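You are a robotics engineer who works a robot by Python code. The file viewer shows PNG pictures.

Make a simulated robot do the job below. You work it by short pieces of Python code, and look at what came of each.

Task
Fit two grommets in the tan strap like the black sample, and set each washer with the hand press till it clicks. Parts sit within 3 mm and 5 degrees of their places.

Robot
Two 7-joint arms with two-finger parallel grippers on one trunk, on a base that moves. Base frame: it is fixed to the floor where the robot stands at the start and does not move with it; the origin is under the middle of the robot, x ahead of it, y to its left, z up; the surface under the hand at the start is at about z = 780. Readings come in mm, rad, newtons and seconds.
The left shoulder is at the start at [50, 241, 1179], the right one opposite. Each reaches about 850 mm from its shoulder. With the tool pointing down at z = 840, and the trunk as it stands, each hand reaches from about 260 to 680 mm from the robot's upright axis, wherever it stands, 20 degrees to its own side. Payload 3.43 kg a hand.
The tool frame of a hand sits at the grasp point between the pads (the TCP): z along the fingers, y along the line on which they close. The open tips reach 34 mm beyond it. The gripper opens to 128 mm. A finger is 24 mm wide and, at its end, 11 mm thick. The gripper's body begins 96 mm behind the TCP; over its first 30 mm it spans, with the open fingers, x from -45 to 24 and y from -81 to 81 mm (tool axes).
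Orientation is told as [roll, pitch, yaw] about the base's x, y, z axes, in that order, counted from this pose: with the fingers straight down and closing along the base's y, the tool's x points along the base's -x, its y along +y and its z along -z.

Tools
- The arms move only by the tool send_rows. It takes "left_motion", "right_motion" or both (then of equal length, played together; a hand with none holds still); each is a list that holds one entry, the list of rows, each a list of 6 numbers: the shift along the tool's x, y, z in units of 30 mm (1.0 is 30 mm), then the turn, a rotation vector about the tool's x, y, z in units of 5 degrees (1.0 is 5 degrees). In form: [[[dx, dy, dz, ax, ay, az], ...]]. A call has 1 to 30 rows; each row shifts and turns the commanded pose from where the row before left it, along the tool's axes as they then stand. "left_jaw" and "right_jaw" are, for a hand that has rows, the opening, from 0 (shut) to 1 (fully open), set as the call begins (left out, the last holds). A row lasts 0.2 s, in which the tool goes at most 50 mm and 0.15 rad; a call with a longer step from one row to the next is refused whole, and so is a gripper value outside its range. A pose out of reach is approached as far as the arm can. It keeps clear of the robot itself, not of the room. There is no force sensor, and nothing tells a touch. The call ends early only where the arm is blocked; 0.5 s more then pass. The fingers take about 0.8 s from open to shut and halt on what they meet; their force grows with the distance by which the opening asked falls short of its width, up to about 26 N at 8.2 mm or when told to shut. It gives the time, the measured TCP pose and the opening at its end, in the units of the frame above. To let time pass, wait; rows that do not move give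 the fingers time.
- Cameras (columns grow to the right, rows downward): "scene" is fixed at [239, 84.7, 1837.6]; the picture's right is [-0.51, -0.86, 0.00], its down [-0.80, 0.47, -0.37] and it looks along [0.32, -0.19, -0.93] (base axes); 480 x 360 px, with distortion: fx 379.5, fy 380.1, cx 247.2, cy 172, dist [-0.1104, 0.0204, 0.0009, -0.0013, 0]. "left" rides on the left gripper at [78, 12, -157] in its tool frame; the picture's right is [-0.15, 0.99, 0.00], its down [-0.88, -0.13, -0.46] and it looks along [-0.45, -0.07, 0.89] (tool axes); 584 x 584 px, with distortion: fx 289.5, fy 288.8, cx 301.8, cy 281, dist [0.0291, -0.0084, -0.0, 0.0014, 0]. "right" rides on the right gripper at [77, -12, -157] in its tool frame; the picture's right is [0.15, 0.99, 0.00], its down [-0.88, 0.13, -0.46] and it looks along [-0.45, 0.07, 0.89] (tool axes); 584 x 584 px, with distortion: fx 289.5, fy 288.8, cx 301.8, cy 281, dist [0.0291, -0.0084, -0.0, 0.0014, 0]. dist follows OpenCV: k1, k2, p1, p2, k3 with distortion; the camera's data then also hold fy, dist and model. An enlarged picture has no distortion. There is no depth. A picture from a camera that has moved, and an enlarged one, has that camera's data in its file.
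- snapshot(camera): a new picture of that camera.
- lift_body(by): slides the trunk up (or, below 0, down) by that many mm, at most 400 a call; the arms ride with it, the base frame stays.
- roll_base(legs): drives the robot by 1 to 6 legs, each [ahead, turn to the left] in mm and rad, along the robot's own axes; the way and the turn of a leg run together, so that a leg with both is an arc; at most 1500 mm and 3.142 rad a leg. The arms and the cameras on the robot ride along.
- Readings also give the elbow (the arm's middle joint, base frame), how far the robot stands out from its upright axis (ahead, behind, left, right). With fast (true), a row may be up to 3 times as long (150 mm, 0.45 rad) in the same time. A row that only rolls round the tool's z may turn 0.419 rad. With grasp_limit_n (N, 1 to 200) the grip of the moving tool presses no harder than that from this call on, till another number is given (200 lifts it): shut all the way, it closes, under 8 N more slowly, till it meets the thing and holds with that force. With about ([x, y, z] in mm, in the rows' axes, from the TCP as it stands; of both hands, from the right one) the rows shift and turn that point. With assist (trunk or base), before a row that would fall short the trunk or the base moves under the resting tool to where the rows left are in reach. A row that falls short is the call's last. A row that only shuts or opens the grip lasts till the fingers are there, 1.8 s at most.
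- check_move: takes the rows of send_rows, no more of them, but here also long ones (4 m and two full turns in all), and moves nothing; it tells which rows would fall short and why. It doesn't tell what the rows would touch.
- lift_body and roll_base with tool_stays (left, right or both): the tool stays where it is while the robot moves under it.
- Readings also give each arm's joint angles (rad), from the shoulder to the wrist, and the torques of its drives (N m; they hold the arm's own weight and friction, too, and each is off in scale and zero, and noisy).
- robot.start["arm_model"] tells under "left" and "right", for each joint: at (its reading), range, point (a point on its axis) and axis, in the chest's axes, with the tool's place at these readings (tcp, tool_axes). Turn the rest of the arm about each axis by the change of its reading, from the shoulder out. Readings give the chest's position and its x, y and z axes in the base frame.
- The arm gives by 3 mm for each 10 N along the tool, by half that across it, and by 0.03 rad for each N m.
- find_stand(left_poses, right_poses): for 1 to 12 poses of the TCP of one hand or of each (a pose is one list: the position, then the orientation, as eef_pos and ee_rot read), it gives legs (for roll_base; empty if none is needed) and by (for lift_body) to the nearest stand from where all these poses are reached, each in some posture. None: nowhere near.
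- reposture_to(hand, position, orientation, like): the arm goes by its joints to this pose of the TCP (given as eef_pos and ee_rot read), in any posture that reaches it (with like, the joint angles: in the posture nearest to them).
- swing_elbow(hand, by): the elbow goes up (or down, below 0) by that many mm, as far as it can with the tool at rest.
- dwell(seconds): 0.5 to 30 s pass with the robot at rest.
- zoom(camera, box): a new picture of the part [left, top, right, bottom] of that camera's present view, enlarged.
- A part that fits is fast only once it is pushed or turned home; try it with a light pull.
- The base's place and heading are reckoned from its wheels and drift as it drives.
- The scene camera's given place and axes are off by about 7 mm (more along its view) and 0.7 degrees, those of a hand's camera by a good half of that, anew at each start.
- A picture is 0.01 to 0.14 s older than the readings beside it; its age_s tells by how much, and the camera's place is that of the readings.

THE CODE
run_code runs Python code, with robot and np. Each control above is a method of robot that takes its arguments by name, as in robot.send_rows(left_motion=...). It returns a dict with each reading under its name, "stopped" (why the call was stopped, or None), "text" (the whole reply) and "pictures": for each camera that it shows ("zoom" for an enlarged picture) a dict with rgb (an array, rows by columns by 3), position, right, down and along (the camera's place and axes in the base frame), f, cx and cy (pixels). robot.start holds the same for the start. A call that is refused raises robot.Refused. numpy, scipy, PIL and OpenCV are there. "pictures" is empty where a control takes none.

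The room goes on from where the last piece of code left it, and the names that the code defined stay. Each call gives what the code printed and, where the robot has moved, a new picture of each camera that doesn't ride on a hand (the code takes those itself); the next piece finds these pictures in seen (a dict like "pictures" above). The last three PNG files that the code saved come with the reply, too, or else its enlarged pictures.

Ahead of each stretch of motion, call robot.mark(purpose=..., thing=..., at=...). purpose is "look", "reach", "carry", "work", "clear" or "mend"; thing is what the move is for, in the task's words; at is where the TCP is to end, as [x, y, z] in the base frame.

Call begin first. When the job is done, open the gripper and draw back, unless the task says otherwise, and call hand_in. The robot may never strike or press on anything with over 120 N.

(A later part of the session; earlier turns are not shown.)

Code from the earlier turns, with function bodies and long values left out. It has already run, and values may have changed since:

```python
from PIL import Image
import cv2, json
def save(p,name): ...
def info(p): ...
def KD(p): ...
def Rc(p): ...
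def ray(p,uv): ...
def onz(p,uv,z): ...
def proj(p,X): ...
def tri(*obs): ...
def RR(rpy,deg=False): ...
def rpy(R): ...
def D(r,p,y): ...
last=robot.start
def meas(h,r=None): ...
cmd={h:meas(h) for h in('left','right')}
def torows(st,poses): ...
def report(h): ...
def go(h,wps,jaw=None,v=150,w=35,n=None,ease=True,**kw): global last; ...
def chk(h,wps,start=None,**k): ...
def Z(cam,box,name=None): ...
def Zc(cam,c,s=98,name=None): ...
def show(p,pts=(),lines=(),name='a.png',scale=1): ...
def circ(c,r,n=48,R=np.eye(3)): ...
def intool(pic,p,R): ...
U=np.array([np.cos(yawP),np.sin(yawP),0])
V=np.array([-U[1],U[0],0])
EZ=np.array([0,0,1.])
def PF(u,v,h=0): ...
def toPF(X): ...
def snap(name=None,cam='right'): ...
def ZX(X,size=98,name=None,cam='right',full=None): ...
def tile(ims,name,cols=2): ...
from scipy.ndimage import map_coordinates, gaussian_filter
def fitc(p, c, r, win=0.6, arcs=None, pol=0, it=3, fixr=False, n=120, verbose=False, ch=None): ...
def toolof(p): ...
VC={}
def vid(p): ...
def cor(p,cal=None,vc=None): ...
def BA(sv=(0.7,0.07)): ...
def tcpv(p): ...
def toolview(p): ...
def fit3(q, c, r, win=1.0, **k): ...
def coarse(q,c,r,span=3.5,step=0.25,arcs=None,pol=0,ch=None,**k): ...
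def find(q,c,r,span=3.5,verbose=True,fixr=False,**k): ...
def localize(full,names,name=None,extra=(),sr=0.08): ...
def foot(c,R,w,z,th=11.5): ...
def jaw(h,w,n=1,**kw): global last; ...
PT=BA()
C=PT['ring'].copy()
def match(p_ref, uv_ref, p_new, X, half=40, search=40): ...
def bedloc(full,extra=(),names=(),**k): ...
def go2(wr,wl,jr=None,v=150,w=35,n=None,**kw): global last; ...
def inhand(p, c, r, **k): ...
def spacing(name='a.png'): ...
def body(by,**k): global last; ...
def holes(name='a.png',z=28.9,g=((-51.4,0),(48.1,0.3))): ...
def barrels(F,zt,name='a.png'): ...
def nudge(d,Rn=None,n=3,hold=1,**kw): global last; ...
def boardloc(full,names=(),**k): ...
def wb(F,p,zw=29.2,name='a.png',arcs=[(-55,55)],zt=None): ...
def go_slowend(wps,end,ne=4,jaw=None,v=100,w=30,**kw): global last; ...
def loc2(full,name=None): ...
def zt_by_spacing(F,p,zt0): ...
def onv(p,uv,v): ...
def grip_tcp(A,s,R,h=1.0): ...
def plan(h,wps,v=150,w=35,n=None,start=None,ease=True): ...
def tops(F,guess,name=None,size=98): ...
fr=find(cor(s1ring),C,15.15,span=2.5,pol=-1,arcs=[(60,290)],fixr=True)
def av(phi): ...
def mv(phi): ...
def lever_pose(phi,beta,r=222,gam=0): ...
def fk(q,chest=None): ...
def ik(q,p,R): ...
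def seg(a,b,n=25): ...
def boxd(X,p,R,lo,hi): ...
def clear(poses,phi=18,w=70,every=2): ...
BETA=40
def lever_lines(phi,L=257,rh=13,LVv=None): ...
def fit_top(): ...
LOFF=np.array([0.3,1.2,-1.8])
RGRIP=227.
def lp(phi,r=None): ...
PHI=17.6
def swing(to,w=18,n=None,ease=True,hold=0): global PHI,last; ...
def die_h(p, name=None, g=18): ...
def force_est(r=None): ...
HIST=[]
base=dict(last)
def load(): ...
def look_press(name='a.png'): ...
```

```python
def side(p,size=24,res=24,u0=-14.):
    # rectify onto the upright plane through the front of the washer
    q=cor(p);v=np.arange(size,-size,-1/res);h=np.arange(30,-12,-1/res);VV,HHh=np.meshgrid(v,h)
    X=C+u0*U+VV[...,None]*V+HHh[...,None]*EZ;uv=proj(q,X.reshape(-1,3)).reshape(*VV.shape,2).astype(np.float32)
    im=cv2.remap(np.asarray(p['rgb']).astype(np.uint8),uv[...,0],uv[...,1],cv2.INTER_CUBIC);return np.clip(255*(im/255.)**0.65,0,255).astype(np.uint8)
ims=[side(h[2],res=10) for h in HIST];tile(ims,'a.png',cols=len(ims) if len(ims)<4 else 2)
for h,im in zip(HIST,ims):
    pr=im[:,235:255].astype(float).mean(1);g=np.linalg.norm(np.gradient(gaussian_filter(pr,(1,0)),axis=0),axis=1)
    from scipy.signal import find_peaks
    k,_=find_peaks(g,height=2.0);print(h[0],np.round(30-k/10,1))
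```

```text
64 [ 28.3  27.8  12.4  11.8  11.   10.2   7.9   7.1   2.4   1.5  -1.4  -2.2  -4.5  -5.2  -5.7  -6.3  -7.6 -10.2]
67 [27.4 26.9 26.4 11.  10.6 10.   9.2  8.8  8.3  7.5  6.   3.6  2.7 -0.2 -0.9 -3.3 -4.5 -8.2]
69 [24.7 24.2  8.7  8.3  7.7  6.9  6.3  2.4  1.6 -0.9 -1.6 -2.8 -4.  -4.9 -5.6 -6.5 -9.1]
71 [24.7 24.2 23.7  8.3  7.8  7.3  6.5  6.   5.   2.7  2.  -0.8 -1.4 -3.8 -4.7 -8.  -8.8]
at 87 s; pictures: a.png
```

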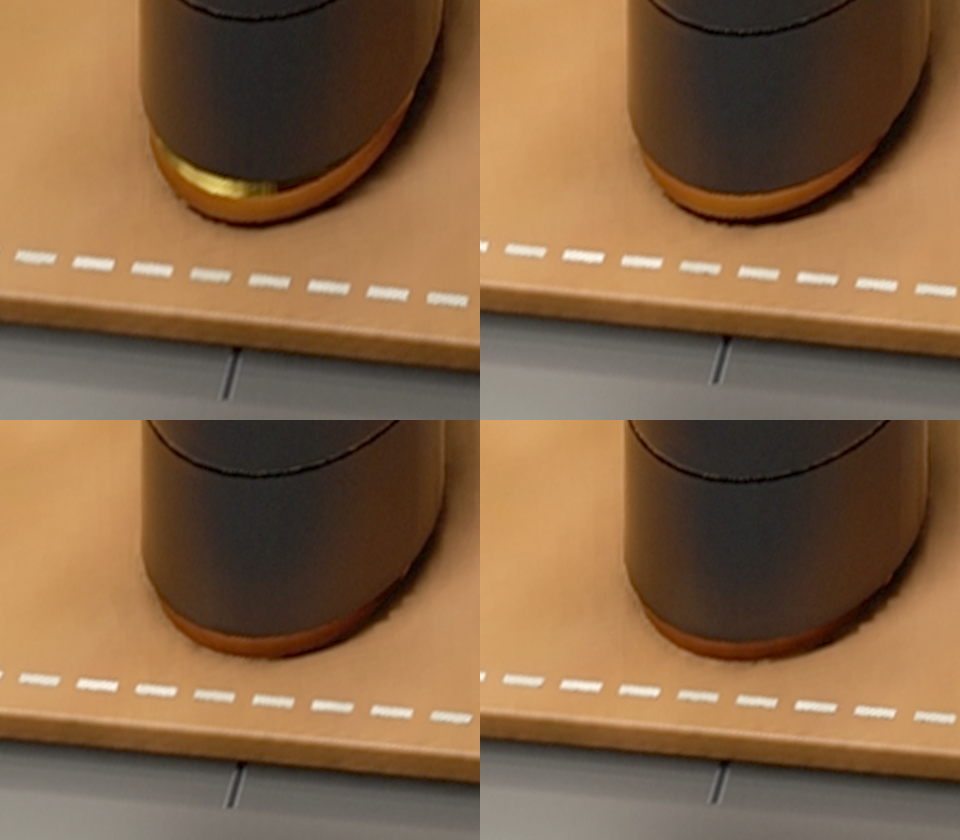

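```python
robot.mark(purpose='work',thing='hand press lever',at=list(lever_pose(17.8,BETA,RGRIP)[0]))
swing(17.9,w=20)
s46=ZX(PF(5,50,10),80,'a.png',cam='scene')
# plan the way to the strap's outer end
q=cor(s46);B1=find(q,PF(8.3,99.5,8.5),7.5,span=2.5,pol=1);print(toPF(B1[0]))
```

```text
right t 90.7 pos [ 525.2 -399.2 1174.6] rpy [ 22.976  37.815 -80.099] err [ 1.048  0.813 -3.375] [ 0.119 -0.07  -0.081] grip 25.8 stopped None
   q [1.808, 0.962, -0.942, 0.911, -1.248, 1.929, -1.36] tau [10.95, -2.41, 4.9, 2.24, 1.35, 0.18, 0.04] elbow [230.9, -487.7, 1154.6] chest [0.5, -0.1, 1099.3]
phi cmd 17.9 meas 17.8 r 225.3 v -40.8 lag along m 0.3
  c [ 563.242 -261.564  818.663] r 7.667 inl 83 / 120
[10.01  99.393  8.5  ]
at 91 s; pictures: scene, a.png
```

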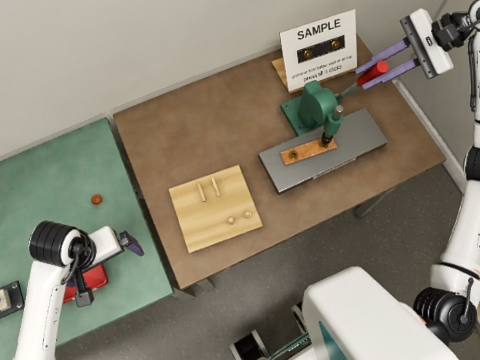

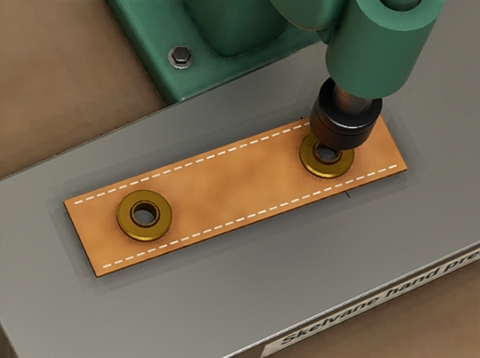

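```python
SDn=np.array([np.sin(np.radians(9.9)),np.cos(np.radians(9.9)),0]);RL2=D(0,-35,-99.9)
Bnow=np.array([561.6,-261.9,0]);t3=grip_tcp(Bnow,30,RL2,h=0.9);off=np.array([0.4,1.5,-1.5]);tg=t3-off
g=lever_pose(18,BETA,RGRIP)
wps=[(g[0]+58*V+20*av(18),g[1]),(g[0]+112*V+25*av(18),lever_pose(18,30)[1]),(np.array([540,-232,1040]),lever_pose(10,6)[1]),(tg+[-4,0,70],D(0,-28,-99)),(tg+[0,0,20],RL2)]
rows,poses=plan('right',wps,v=110,w=27);print(len(rows));clear(poses,every=2)
more=[(tg,RL2),(tg+[-16.5,-98.5,0],RL2)]
clear(poses+more,every=len(poses));print(robot.check_move(right_motion=[rows+torows(poses[-1],more)])['text'])
```

```text
22
0 [ 523. -388. 1182.] q [ 1.82  0.96 -0.94  0.94 -1.24  1.93 -1.32] elb [ 234. -485. 1158.] fore-lever 134 fore-ram 271 hand 44 body 58 cam 105 fing 21 | body-ram 214
2 [ 523. -358. 1192.] q [ 1.81  0.94 -0.93  1.03 -1.22  1.89 -1.22] elb [ 237. -483. 1158.] fore-lever 124 fore-ram 267 hand 34 body 47 cam 109 fing 23 | body-ram 209
4 [ 523. -316. 1198.] q [ 1.82  0.91 -0.94  1.15 -1.24  1.85 -1.09] elb [ 245. -475. 1162.] fore-lever 112 fore-ram 261 hand 36 body 31 cam 124 fing 47 | body-ram 205
6 [ 526. -278. 1197.] q [ 1.89  0.82 -1.01  1.24 -1.34  1.86 -0.96] elb [ 260. -457. 1179.] fore-lever 111 fore-ram 256 hand 63 body 54 cam 156 fing 84 | body-ram 214
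8 [ 530. -255. 1156.] q [ 1.85  0.79 -1.08  1.35 -1.41  1.85 -0.86] elb [ 269. -450. 1172.] fore-lever 92 fore-ram 236 hand 65 body 60 cam 160 fing 96 | body-ram 187
10 [ 535. -239. 1089.] q [ 1.77  0.77 -1.16  1.45 -1.48  1.81 -0.78] elb [ 280. -444. 1153.] fore-lever 66 fore-ram 198 hand 74 body 73 cam 168 fing 115 | body-ram 137
12 [ 541. -231. 1030.] q [ 1.72  0.7  -1.27  1.46 -1.58  1.82 -0.72] elb [ 296. -426. 1142.] fore-lever 62 fore-ram 163 hand 99 body 100 cam 194 fing 137 | body-ram 103
14 [ 551. -227.  986.] q [ 1.71  0.55 -1.4   1.35 -1.68  1.9  -0.69] elb [ 322. -386. 1140.] fore-lever 79 fore-ram 138 hand 136 body 130 cam 230 fing 142 | body-ram 98
16 [ 559. -225.  947.] q [ 1.68  0.38 -1.52  1.17 -1.76  1.97 -0.7 ] elb [ 344. -339. 1131.] fore-lever 105 fore-ram 125 hand 164 body 154 cam 258 fing 142 | body-ram 107
18 [ 565. -224.  911.] q [ 1.63  0.27 -1.61  1.05 -1.83  1.97 -0.71] elb [ 354. -306. 1115.] fore-lever 127 fore-ram 120 hand 181 body 169 cam 272 fing 150 | body-ram 119
20 [ 567. -224.  880.] q [ 1.58  0.21 -1.67  0.97 -1.88  1.96 -0.7 ] elb [ 358. -286. 1099.] fore-lever 143 fore-ram 119 hand 190 body 176 cam 279 fing 164 | body-ram 128
21 [ 568. -224.  867.] q [ 1.55  0.19 -1.69  0.94 -1.89  1.94 -0.7 ] elb [ 359. -279. 1092.] fore-lever 149 fore-ram 120 hand 193 body 178 cam 282 fing 170 | body-ram 131
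0 [ 523. -388. 1182.] q [ 1.82  0.96 -0.94  0.94 -1.24  1.93 -1.32] elb [ 234. -485. 1158.] fore-lever 134 fore-ram 271 hand 44 body 58 cam 105 fing 21 | body-ram 214
22 [ 568. -224.  847.] q [ 1.52  0.18 -1.7   0.92 -1.91  1.91 -0.7 ] elb [ 359. -277. 1082.] fore-lever 153 fore-ram 117 hand 194 body 178 cam 283 fing 181 | body-ram 131
23 [ 552. -323.  847.] q [ 1.54  0.47 -1.72  1.17 -1.93  1.88 -0.73] elb [ 335. -365. 1088.] fore-lever 96 fore-ram 56 hand 98 body 79 cam 186 fing 100 | body-ram 31
every row is in reach
at 91 s; pictures: scene
```

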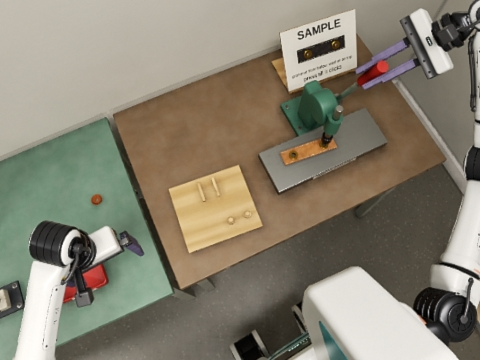

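```python
robot.mark(purpose='clear',thing='hand press lever',at=list(meas('right')[0]))
jaw('right',64)
robot.mark(purpose='reach',thing='tan strap',at=list(t3))
go_slowend(wps,(tg+[0,0,9],RL2),ne=3,v=110,w=27)
R47=snap('b.png')
```

```text
right t 91.6 pos [ 524.1 -397.  1176.9] rpy [ 22.918  37.873 -80.157] err [-0.052  3.013 -1.075] [ 0.167 -0.016 -0.103] grip 64.0 stopped None
   q [1.812, 0.963, -0.944, 0.915, -1.244, 1.93, -1.354] tau [11.11, -1.53, 4.42, 2.43, 0.65, -0.39, -0.06] elbow [232.7, -487.5, 1157.0] chest [0.1, 0.1, 1099.3]
right t 97.1 pos [ 568.3 -222.5  855.3] rpy [ -0.401 -34.721 -99.465] err [ 0.279  1.819 -0.997] [0.33  0.278 0.205] grip 64.0 stopped None
   q [1.653, 0.145, -1.965, 0.915, -1.642, 1.803, -0.686] tau [15.71, 1.06, 4.49, -1.61, -0.28, 0.58, -0.01] elbow [358.4, -269.0, 1113.6] chest [0.9, 0.6, 1097.8]
at 97 s; pictures: scene, b.png
```

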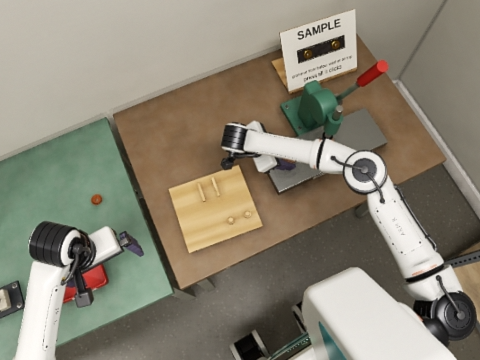

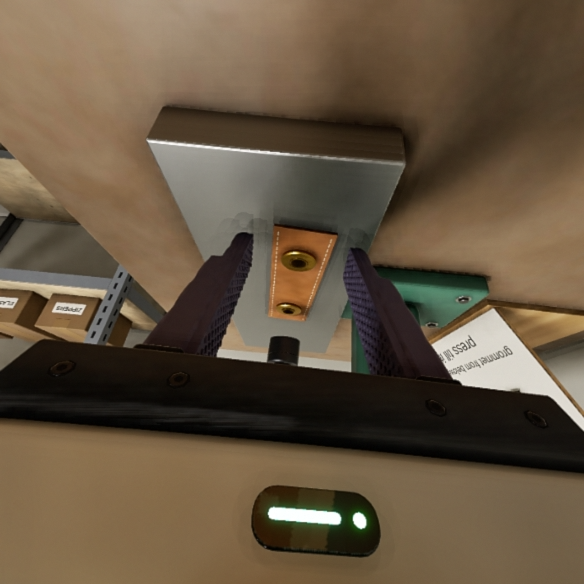

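```python
VC.pop(vid(R47),None)
cFL=ZX(PT['bedFL'],98,full=R47);cBL=ZX(PT['bedBL'],98,full=R47);cW=ZX(PF(5,70,8),110,full=R47);cA=ZX(C,98,full=R47)
tile([show(cor(p),pts=[PT['bedFL'],PT['bedBL'],PT['bedFR'],PT['bedBR'],C+25*U,C-25*U],name=None) for p in(cFL,cBL,cW,cA)],'a.png')
Image.fromarray(cv2.resize(np.asarray(cW['rgb'])[120:560,130:450],None,fx=2.4,fy=2.4,interpolation=cv2.INTER_CUBIC)).save('b.png')
```

```text
at 97 s; pictures: a.png, b.png
```

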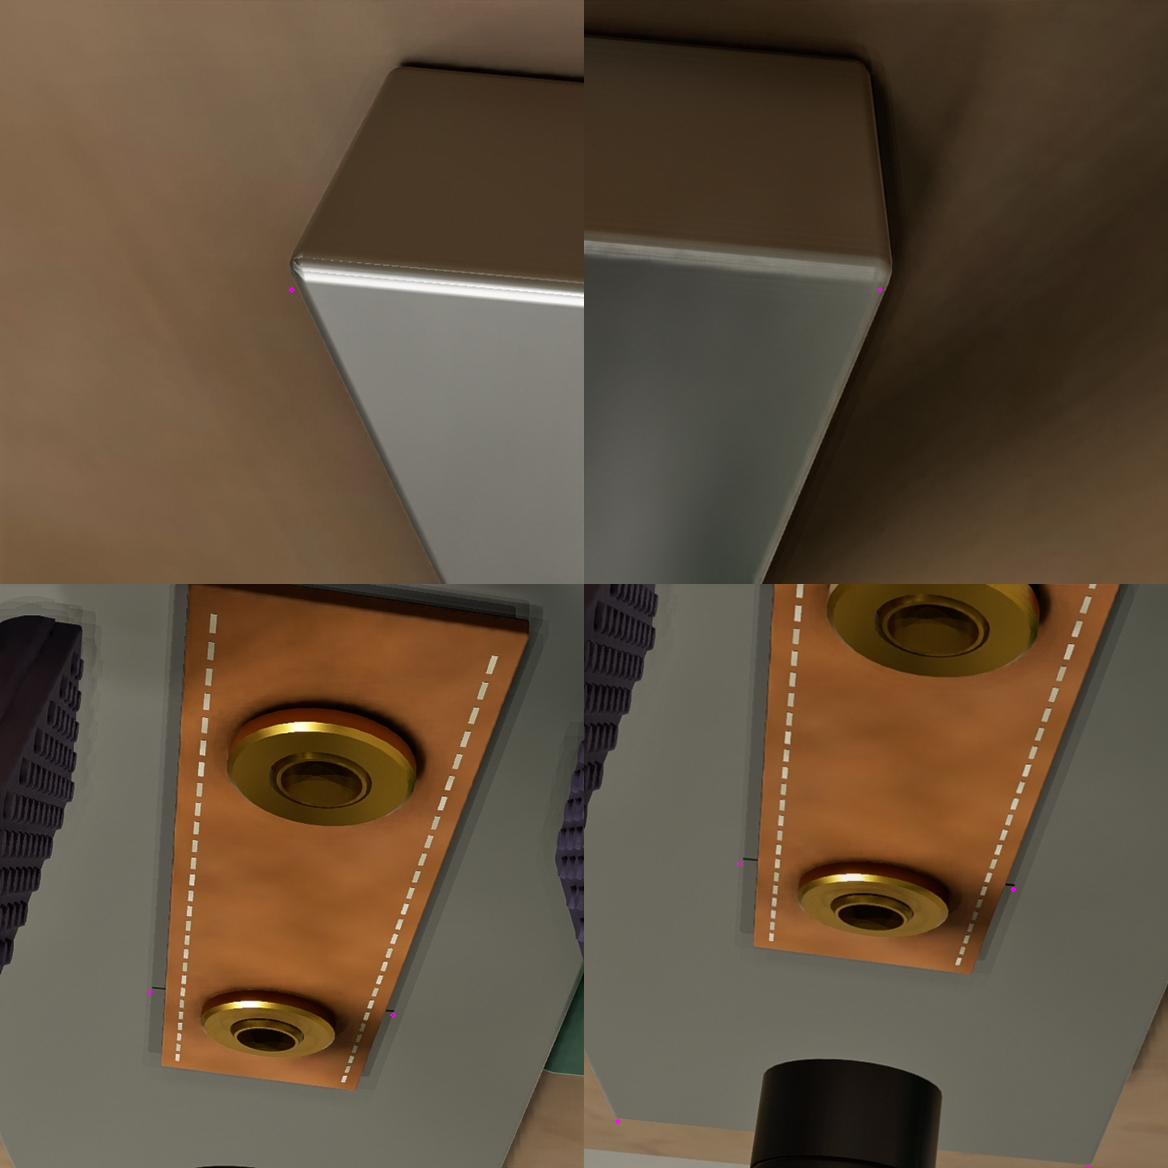

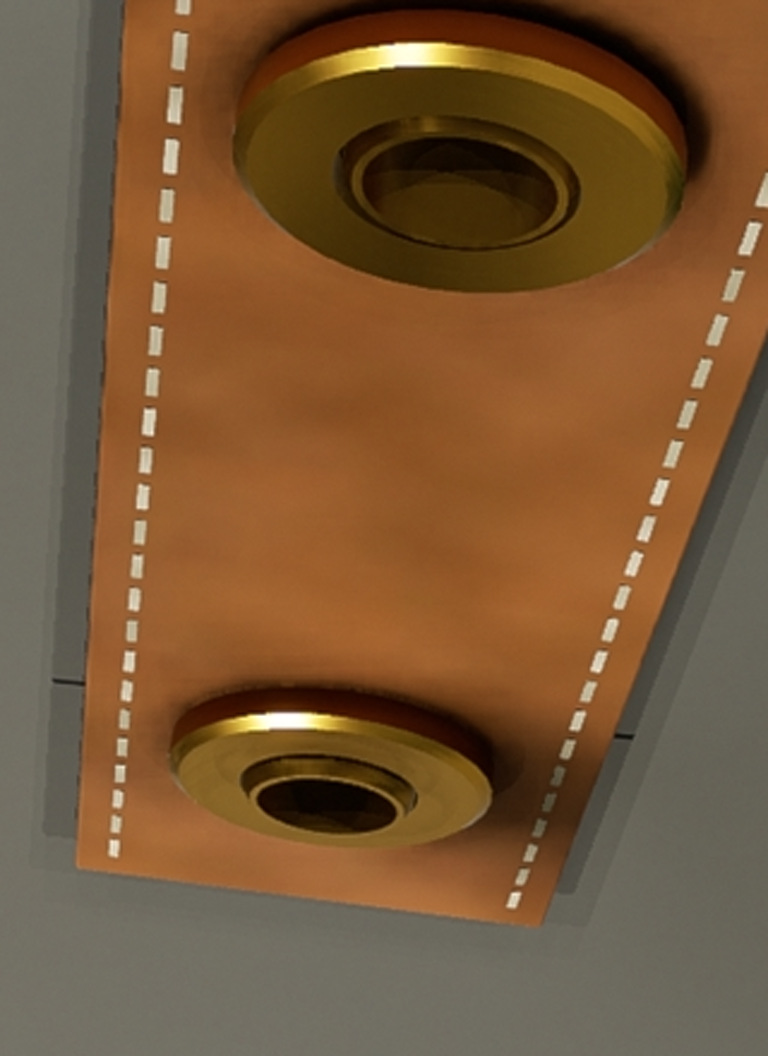

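```python
ex=[(cFL,np.array((299,271)),PT['bedFL']),(cBL,np.array((298,271)),PT['bedBL']),(cA,np.array((158,274)),C-25.2*U),(cA,np.array((429,301)),C+25.2*U),(cA,np.array((34,535)),PT['bedFR']),(cA,np.array((505,579)),PT['bedBR'])]
localize(R47,[],extra=ex,sr=0.15);pp,R=tcpv(R47);print('corner',pp+R@[12,0,34],toPF(pp+R@[12,0,34]))
q=cor(cW);o=[find(q,X,5.95,span=3,ch=(1,0.3,-1.3))[0] for X in(np.array([Bnow[0],Bnow[1],819.7]),C+[0,0,9.54])]
print(toPF(o[0]),toPF(o[1]),np.linalg.norm(o[0]-o[1]),[R.T@(x-pp) for x in o]);show(q,lines=[circ(x,5.95) for x in o],name='a.png',scale=2)
```

```text
view corr [-0.476 -0.788  2.019  0.167 -0.079  0.005] res mm [-0.067  0.195  0.076  0.015 -0.237 -0.251  0.516 -0.486  0.08  -0.027 -0.108  0.489]
tcp by picture [ 567.893 -221.997  855.149] reading [ 568.3 -222.5  855.3] cmd [ 568.021 -224.319  856.297]
corner [ 566.112 -231.305  820.361] [ 10.47  129.785  10.198]
  c [ 561.766 -261.594  819.7  ] r 5.934 inl 86 / 120
  c [ 545.046 -359.6    819.703] r 5.820 inl 100 / 120
[ 8.54  99.247  9.537] [-0.353  0.224  9.54 ] 99.42211450633721 [array([-12.781,   0.819,  51.943]), array([-94.546,   0.84 , 108.504])]
at 97 s; pictures: a.png
```

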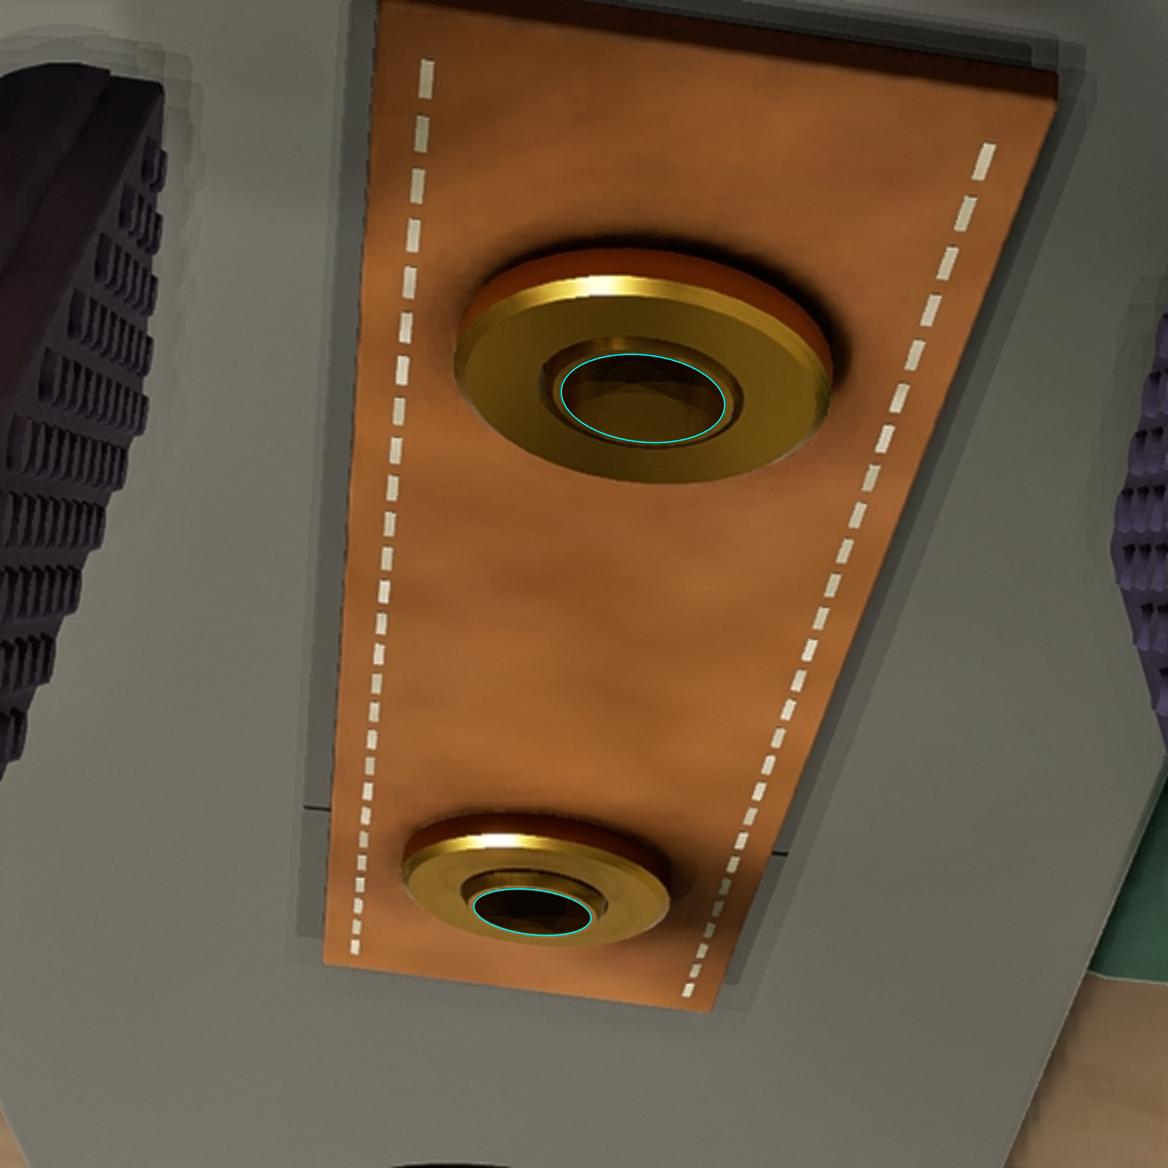

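```python
nudge(R@[0,0.5,0]+[0,0,-9.7]-1.0*SDn,hold=0)
ref47=[(cFL,(299,271),PT['bedFL']),(cBL,(298,271),PT['bedBL']),(cA,(158,274),C-25.2*U),(cA,(429,301),C+25.2*U),(cA,(34,535),PT['bedFR'])]
def loc47(F,use=(0,1,2,3)):
    VC.pop(vid(F),None);ex=[]
    for i in use:
        ref,uv,X=ref47[i];a=ZX(X,98,full=F)
        try:ex.append((a,match(ref,uv,a,X,half=25,search=40 if i<2 else 14),X))
        except Exception as e:print(i,'no match')
    localize(F,[],extra=ex,sr=0.15);pp,R=tcpv(F);print('corner',toPF(pp+R@[12,0,34]));return pp,R
R48=snap();pp,R=loc47(R48);ZX(pp+R@[0,0,34],150,'a.png',full=R48)
```

```text
right t 98.0 pos [ 567.8 -224.3  845.3] rpy [ -0.401 -34.721 -99.465] err [-0.542  1.088 -1.295] [0.33  0.278 0.205] grip 64.0 stopped None
   q [1.637, 0.143, -1.97, 0.909, -1.649, 1.789, -0.682] tau [15.27, 0.32, 4.4, -1.84, -0.33, 0.63, -0.11] elbow [356.5, -266.3, 1113.3] chest [0.9, 0.6, 1097.8]
match 0.99343854 [ 15.424 -16.389]
match 0.9958563 [ 15.113 -18.037]
match 0.9855123 [ 6.925 -6.104]
match 0.97517914 [ 6.98  -5.757]
view corr [-0.868 -1.135  1.907  0.254  0.073 -0.039] res mm [-0.008 -0.001 -0.002  0.051 -0.268  0.058  0.513 -0.156]
tcp by picture [ 568.381 -223.62   845.697] reading [ 567.8 -224.3  845.3] cmd [ 568.342 -225.388  846.595]
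corner [ 11.001 128.33    0.715]
at 98 s; pictures: scene, a.png
```

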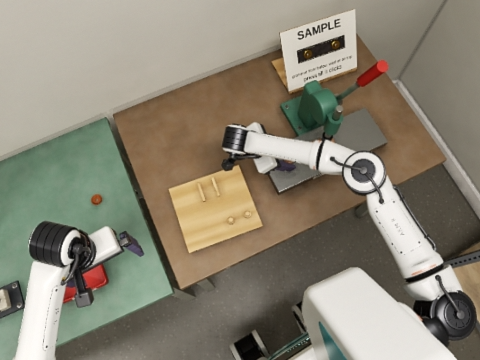

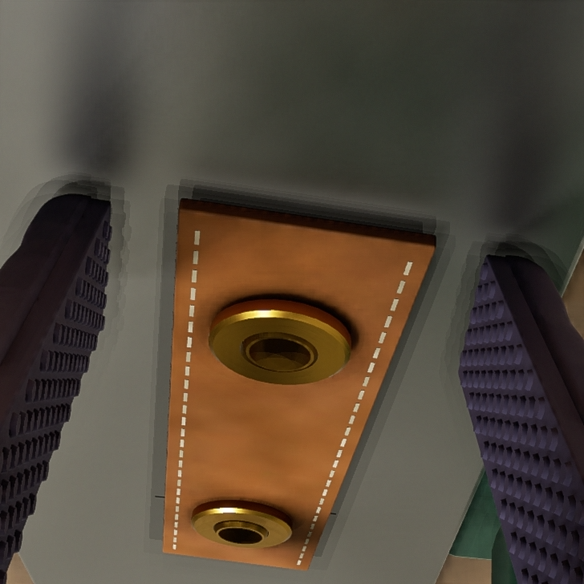

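```python
jaw('right',0,grasp_limit_n=22)
R49=snap();pp,R=loc47(R49);p=ZX(pp+R@[-10,0,45],120,full=R49);q=cor(p)
o=[find(q,X,5.95,span=2.5,ch=(1,0.3,-1.3))[0] for X in o];print(toPF(o[0]),toPF(o[1]));show(q,lines=[circ(x,5.95) for x in o],name='a.png',scale=1.5)
BT2=R.T@(o[0]-pp)
```

```text
right t 99.3 pos [ 567.9 -224.3  845.2] rpy [ -0.172 -34.721 -99.58 ] err [-0.442  1.088 -1.395] [0.299 0.092 0.222] grip 43.3 stopped None
   q [1.639, 0.145, -1.97, 0.911, -1.651, 1.787, -0.681] tau [15.61, 0.75, 4.37, -1.18, -0.42, 0.56, -0.02] elbow [358.9, -265.5, 1112.8] chest [0.9, 0.6, 1097.8]
match 0.99343425 [ 14.836 -17.593]
match 0.9882903 [ 15.585 -20.101]
match 0.9743431 [ 7.649 -6.298]
match 0.9685985 [ 7.484 -5.685]
view corr [-0.831 -1.308  1.965  0.268  0.065 -0.069] res mm [-0.007 -0.005 -0.     0.059 -0.323  0.069  0.518 -0.208]
tcp by picture [ 568.394 -223.749  845.643] reading [ 567.9 -224.3  845.2] cmd [ 568.342 -225.388  846.595]
corner [ 11.102 128.182   0.664]
  c [ 561.678 -261.417  819.7  ] r 5.898 inl 87 / 120
  c [ 545.281 -358.569  819.703] r 5.716 inl 84 / 120
[ 8.439 99.416  9.537] [-0.2    1.269  9.54 ]
at 99 s; pictures: scene, a.png
```

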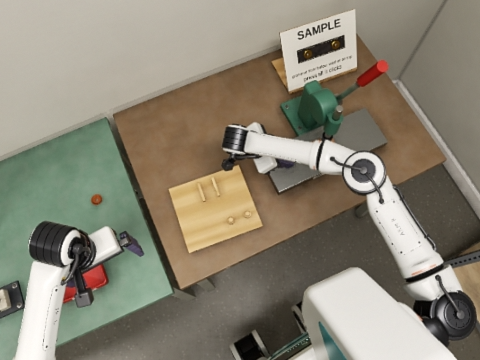

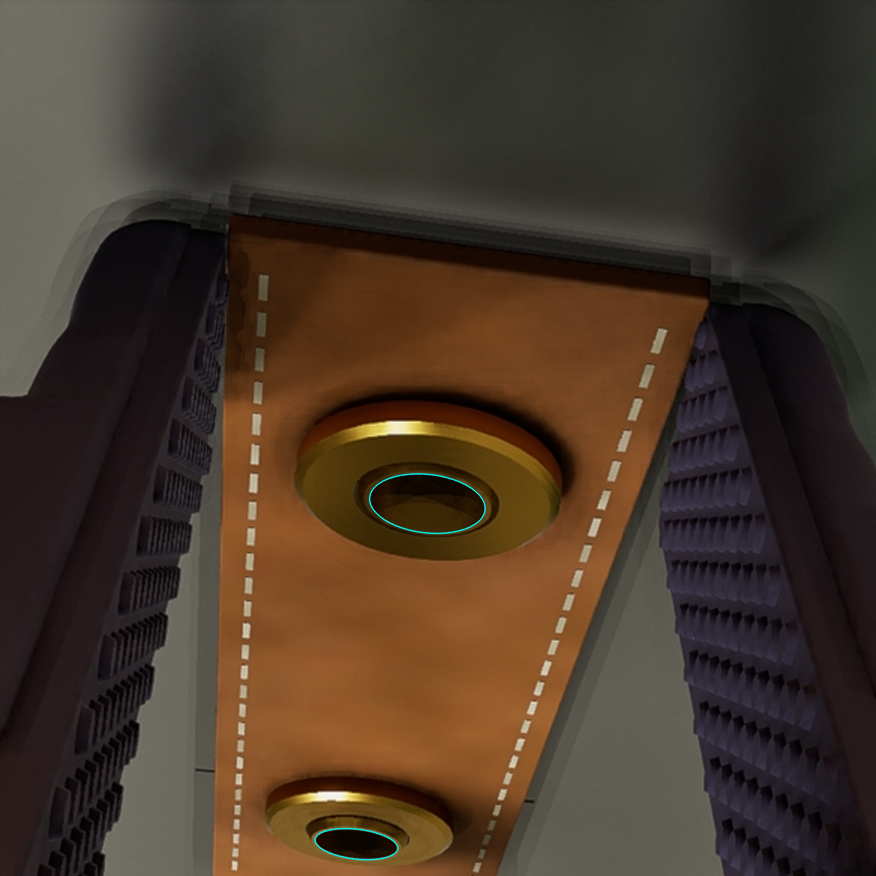

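```python
dd=np.array([-16.4,-98.7,0.3])
robot.mark(purpose='carry',thing='tan strap',at=list(pp+dd))
go('right',[(cmd['right'][0]+dd,RL2)],v=40)
R50=snap('b.png');pp,R=tcpv(R50);r50=ZX(pp+R@BT2,98,'a.png',full=R50);s50=ZX(C,80,'c.png',cam='scene')
```

```text
right t 102.4 pos [ 552.2 -321.5  846. ] rpy [  0.    -35.008 -99.465] err [ 0.258  2.588 -0.895] [-0.008  0.001  0.435] grip 43.3 stopped None
   q [1.691, 0.428, -2.007, 1.166, -1.703, 1.73, -0.7] tau [13.84, 1.03, 4.36, -1.1, -0.17, 0.52, -0.03] elbow [337.9, -353.8, 1127.2] chest [0.8, 0.8, 1097.8]
at 102 s; pictures: scene, b.png, a.png, c.png
```

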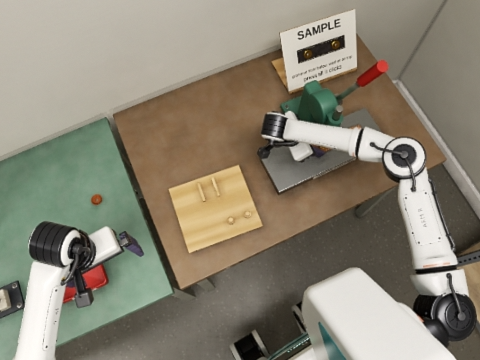

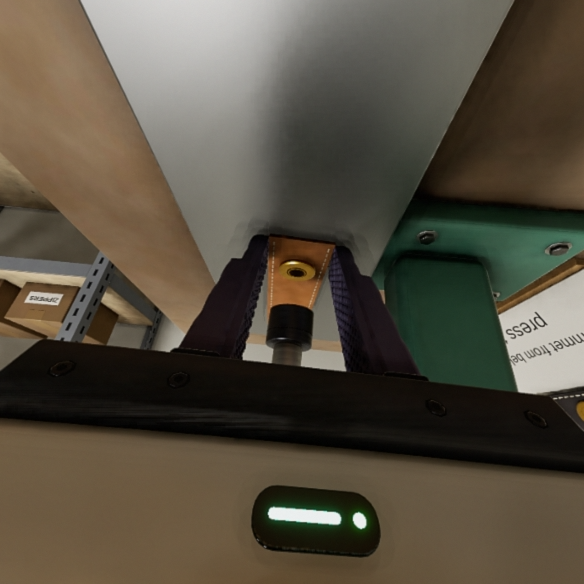

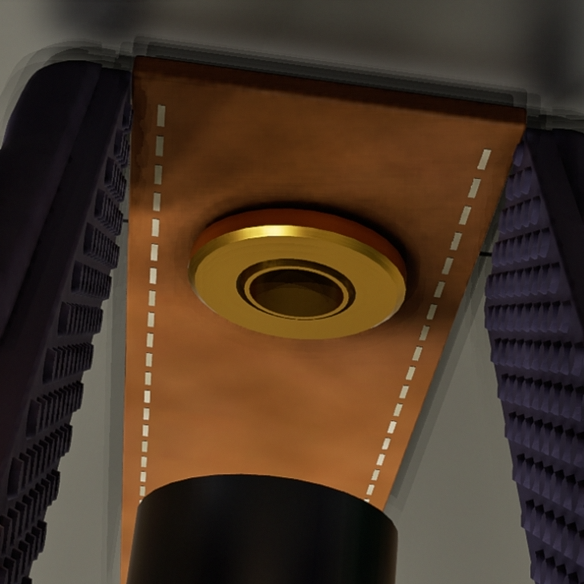

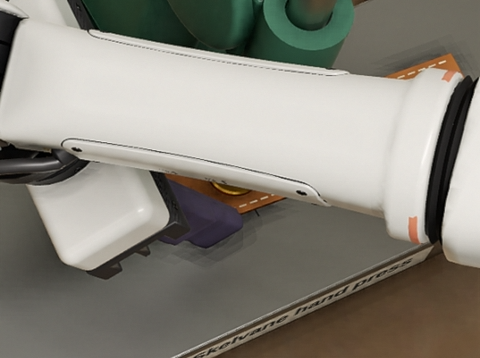

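```python
q=cor(r50);X=pp+R@BT2;X[2]=819.7;b=find(q,X,5.95,span=3,ch=(1,0.3,-1.3))
ta,tb=onz(q,(125,221),C[2]),onz(q,(486,254),C[2]);print('ticks',toPF(ta),toPF(tb),'barrel',toPF(b[0]))
dd_=find(q,C+[0,0,42.3],15.6,span=4,pol=1,arcs=[(0,170)],fixr=True);print('die',toPF(dd_[0]))
im1=show(q,lines=[circ(*b),circ(*dd_)],name=None)
im2=show(cor(s50),lines=[circ(fr[0]+[0,0,7.5],13.9)],name=None,scale=5)[650:1234,900:1484];tile([im1,im2],'a.png')
```

```text
c [ 547.145 -358.332  819.7  ] r 5.845 inl 118 / 120
ticks [-21.177  -0.375   0.   ] [25.256 -0.682  0.   ] barrel [1.64  1.653 9.537]
  c [ 546.516 -355.965  852.463] r 15.600 inl 31 / 57
die [ 0.825  3.963 42.3  ]
at 102 s; pictures: a.png
```

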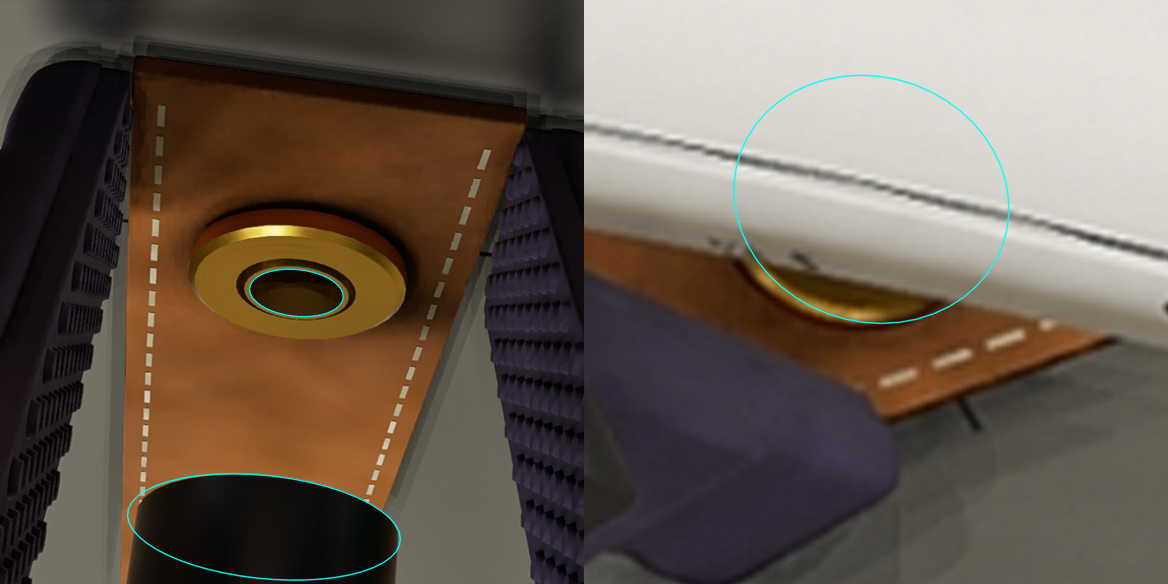

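```python
nudge(-0.5*U-2.0*V,n=2,hold=0)
R51=snap();pp,R=tcpv(R51);r51=ZX(pp+R@BT2,98,full=R51);s51=ZX(C,80,cam='scene');q=cor(r51)
X=pp+R@BT2;X[2]=819.7;b=find(q,X,5.95,span=3,ch=(1,0.3,-1.3))
tb=onz(q,match(r50,(486,254),r51,C+25*U,half=7,search=14),C[2]);print(toPF(b[0]),toPF(tb))
im1=show(q,lines=[circ(*b)],pts=[tb],name=None)
im2=show(cor(s51),lines=[circ(fr[0]+[0,0,7.5],13.9)],name=None,scale=5)[650:1234,900:1484];tile([im1,im2],'a.png')
```

```text
right t 103.0 pos [ 552.2 -323.7  844.9] rpy [ -0.115 -35.008 -99.523] err [ 0.915  2.342 -1.995] [0.008 0.094 0.311] grip 43.3 stopped None
   q [1.691, 0.433, -2.009, 1.173, -1.703, 1.73, -0.698] tau [13.42, 0.67, 4.62, -1.59, -0.05, 0.54, -0.09] elbow [338.0, -354.6, 1124.3] chest [0.7, 0.7, 1097.8]
  c [ 546.586 -361.33   819.7  ] r 5.893 inl 118 / 120
match 0.9033135 [-2.087  5.519]
[ 1.32  -1.379  9.537] [25.148 -2.052  0.   ]
at 103 s; pictures: scene, a.png
```

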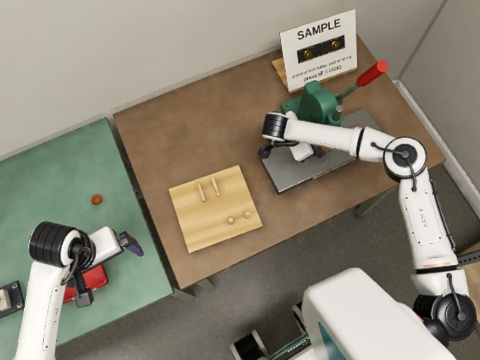

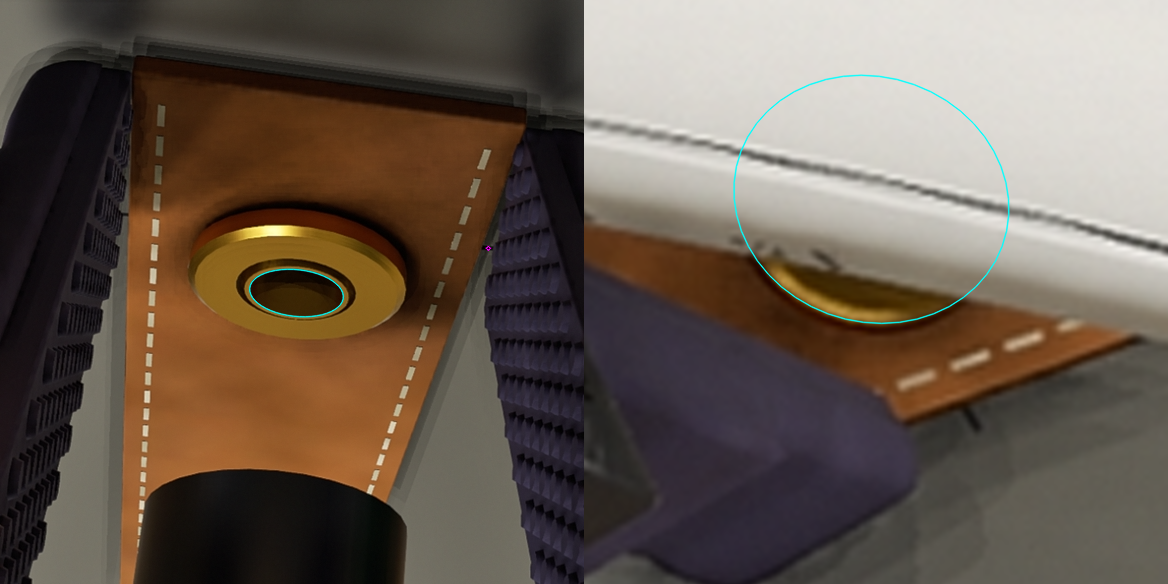

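```python
c0=cmd['right'][0];g=lp(17.6)
wps=[(c0-40*RL2[:,2],RL2),(np.array([545,-250,940]),D(-2,-18,-98)),(np.array([532,-234,1050]),lever_pose(10,8)[1]),(g[0]+112*V+30*av(18),lever_pose(18,30)[1]),(g[0]+55*V+20*av(18),g[1]),g]
rows,poses=plan('right',wps,v=105,w=27);clear(poses,every=2,w=64);t=robot.check_move(right_motion=[rows])['text'];print(len(rows),t)
```

```text
0 [ 553. -320.  856.] q [ 1.71  0.43 -2.    1.17 -1.69  1.75 -0.7 ] elb [ 339. -353. 1130.] fore-lever 95 fore-ram 68 hand 100 body 81 cam 187 fing 97 | body-ram 34
2 [ 555. -303.  880.] q [ 1.74  0.39 -1.98  1.15 -1.67  1.8  -0.7 ] elb [ 341. -342. 1140.] fore-lever 100 fore-ram 86 hand 114 body 99 cam 202 fing 97 | body-ram 51
4 [ 552. -276.  906.] q [ 1.79  0.4  -1.92  1.18 -1.6   1.82 -0.7 ] elb [ 339. -343. 1154.] fore-lever 99 fore-ram 107 hand 130 body 116 cam 221 fing 106 | body-ram 67
6 [ 545. -251.  938.] q [ 1.83  0.47 -1.81  1.23 -1.49  1.8  -0.71] elb [ 327. -364. 1167.] fore-lever 85 fore-ram 124 hand 132 body 121 cam 225 fing 121 | body-ram 73
8 [ 539. -240.  983.] q [ 1.9   0.6  -1.71  1.35 -1.42  1.75 -0.72] elb [ 304. -400. 1181.] fore-lever 69 fore-ram 149 hand 118 body 112 cam 212 fing 129 | body-ram 80
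10 [ 533. -234. 1035.] q [ 1.95  0.75 -1.6   1.48 -1.36  1.66 -0.74] elb [ 274. -438. 1187.] fore-lever 67 fore-ram 185 hand 93 body 92 cam 186 fing 131 | body-ram 103
12 [ 530. -237. 1092.] q [ 2.    0.82 -1.51  1.47 -1.28  1.65 -0.81] elb [ 255. -453. 1194.] fore-lever 78 fore-ram 221 hand 74 body 73 cam 168 fing 114 | body-ram 140
14 [ 527. -252. 1156.] q [ 2.07  0.84 -1.44  1.36 -1.21  1.7  -0.9 ] elb [ 244. -458. 1207.] fore-lever 106 fore-ram 260 hand 68 body 63 cam 163 fing 98 | body-ram 188
16 [ 526. -274. 1200.] q [ 2.11  0.85 -1.39  1.23 -1.15  1.74 -1.  ] elb [ 236. -461. 1213.] fore-lever 126 fore-ram 283 hand 70 body 61 cam 163 fing 89 | body-ram 218
18 [ 524. -303. 1205.] q [ 2.07  0.92 -1.34  1.15 -1.07  1.74 -1.1 ] elb [ 227. -475. 1199.] fore-lever 124 fore-ram 284 hand 50 body 42 cam 140 fing 61 | body-ram 214
20 [ 523. -346. 1197.] q [ 2.02  0.98 -1.32  1.03 -1.01  1.78 -1.25] elb [ 219. -486. 1185.] fore-lever 127 fore-ram 283 hand 35 body 43 cam 114 fing 25 | body-ram 209
22 [ 524. -377. 1188.] q [ 2.02  0.99 -1.33  0.95 -1.02  1.82 -1.34] elb [ 217. -489. 1183.] fore-lever 136 fore-ram 286 hand 40 body 55 cam 107 fing 17 | body-ram 213
24 [ 525. -400. 1178.] q [ 2.01  0.99 -1.33  0.88 -1.04  1.85 -1.42] elb [ 217. -489. 1181.] fore-lever 143 fore-ram 287 hand 49 body 62 cam 105 fing 17 | body-ram 217
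25 every row is in reach
at 103 s; pictures: scene
```

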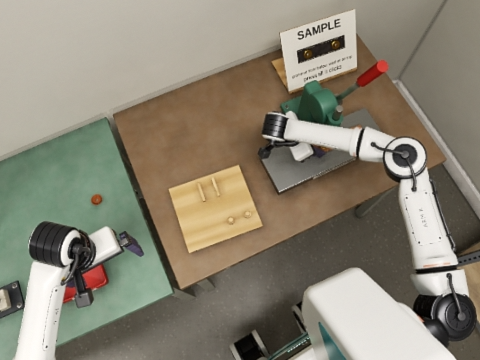

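```python
robot.mark(purpose='clear',thing='tan strap',at=list(c0))
jaw('right',68)
robot.mark(purpose='reach',thing='hand press lever',at=list(g[0]+LOFF))
go('right',wps,v=105,w=27)
R52=snap();pp,R=tcpv(R52);r52=ZX(pp,170,full=R52);s52=ZX(PF(0,-35,10),80,cam='scene')
im2=show(cor(s52),lines=[circ(fr[0]+[0,0,7.5],13.9)],name=None,scale=1.6);tile([show(cor(r52),lines=lever_lines(17.6,261,12.8),name=None),im2],'a.png')
```

```text
right t 104.0 pos [ 551.9 -324.9  844. ] rpy [ -0.115 -35.008 -99.523] err [ 0.615  1.142 -2.895] [0.008 0.094 0.311] grip 67.9 stopped None
   q [1.691, 0.436, -2.009, 1.175, -1.705, 1.73, -0.698] tau [14.21, -0.31, 5.34, -1.79, -0.29, 0.57, -0.06] elbow [336.8, -356.4, 1125.2] chest [0.9, 0.6, 1097.8]
right t 109.5 pos [ 526.8 -397.  1174.4] rpy [ 22.288  37.93  -80.386] err [ 1.519  3.103 -3.938] [0.116 0.185 0.054] grip 68.0 stopped None
   q [1.988, 0.993, -1.311, 0.89, -1.045, 1.84, -1.407] tau [9.95, -3.19, 4.83, 1.43, 0.54, -0.34, -0.07] elbow [217.7, -490.0, 1178.8] chest [-0.3, 0.6, 1098.1]
at 109 s; pictures: scene, a.png
```

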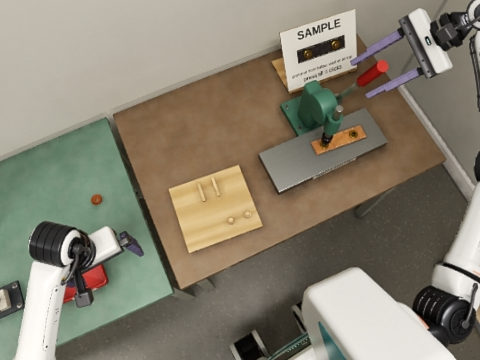

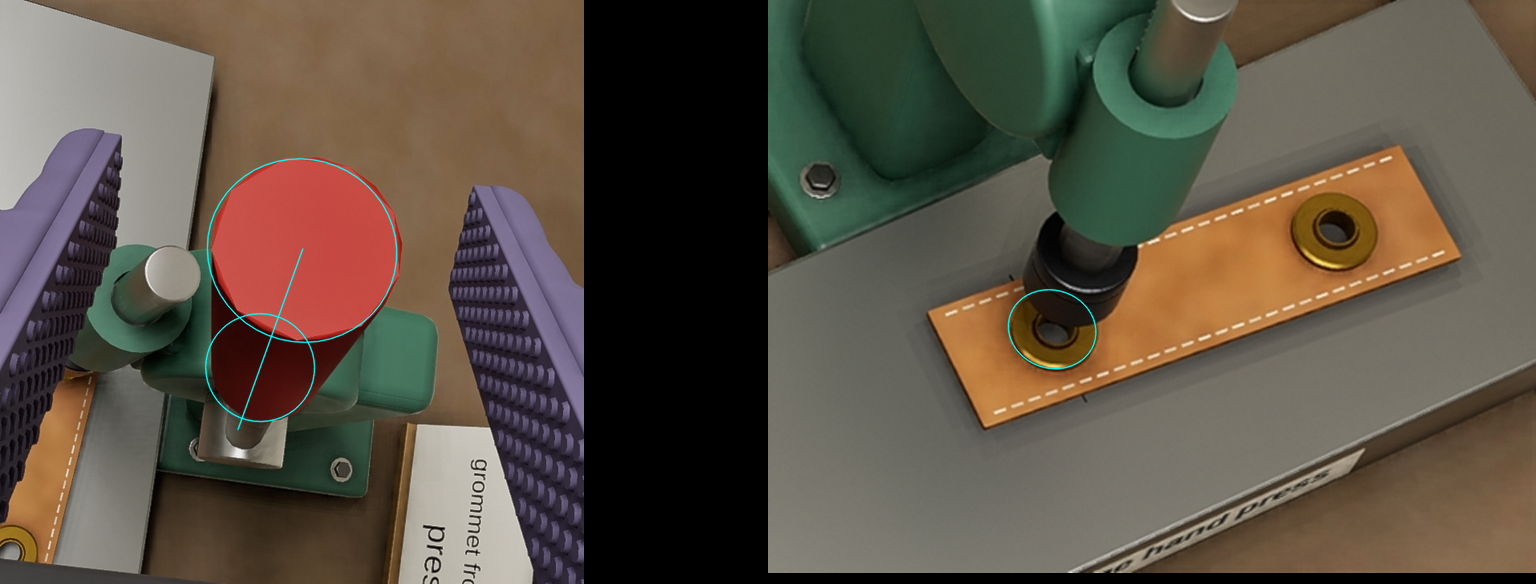

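```python
t=robot.check_move(right_motion=[torows(cmd['right'],[lp(f) for f in np.linspace(21,72,14)])])['text'];print(t);assert 'every row' in t
jaw('right',23,grasp_limit_n=200)
PHI=17.6
robot.mark(purpose='work',thing='hand press lever',at=list(lever_pose(69.3,BETA,RGRIP)[0]))
swing(65,w=19);base=dict(last);look_press('b.png')
swing(71,n=6,ease=False);load();look_press('c.png')
tile([side(h[2],res=10) for h in HIST[-2:]],'a.png')
```

```text
every row is in reach
right t 110.2 pos [ 526.9 -397.3 1174.1] rpy [ 22.575  37.873 -80.271] err [ 1.619  2.803 -4.238] [ 0.097 -0.048 -0.007] grip 26.2 stopped None
   q [1.986, 0.995, -1.309, 0.894, -1.045, 1.836, -1.407] tau [9.84, -3.33, 5.21, 1.43, 0.74, -0.22, 0.07] elbow [214.8, -488.4, 1173.6] chest [-0.3, 0.5, 1098.1]
right t 113.2 pos [ 389.3 -386.1 1055.4] rpy [ 69.901  16.272 -57.41 ] err [ 0.681  3.127 -2.498] [0.2   0.632 0.009] grip 26.4 stopped None
   q [1.873, 2.072, -1.627, 2.128, -0.766, 0.846, -2.11] tau [0.11, -1.37, 6.38, -0.91, 0.13, -1.03, -0.32] elbow [-75.5, -523.3, 1059.0] chest [0.3, 1.5, 1097.4]
phi cmd 65 meas 65.1 r 226.5 v -38.5 lag along m -0.5
right t 114.7 pos [ 382.1 -386.6 1039.7] rpy [ 74.714  12.49  -56.15 ] err [2.354 1.921 3.833] [0.063 0.643 0.081] grip 27.4 stopped None
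   q [1.936, 2.155, -1.759, 2.166, -0.726, 0.78, -2.304] tau [-5.2, -0.76, 3.0, -0.53, -0.91, 1.56, -0.41] elbow [-93.5, -512.6, 1036.5] chest [0.9, 1.3, 1097.8]
phi cmd 71 meas 69.5 r 227.0 v -39.6 lag along m 6.0
push along the stroke about 12.8 N col [-0.33  0.09 -0.34  0.03 -0.11  0.17 -0.  ] dtau [-5.31  0.61 -3.38  0.38 -1.04  2.59 -0.09]
at 115 s; pictures: scene, b.png, c.png, a.png
```

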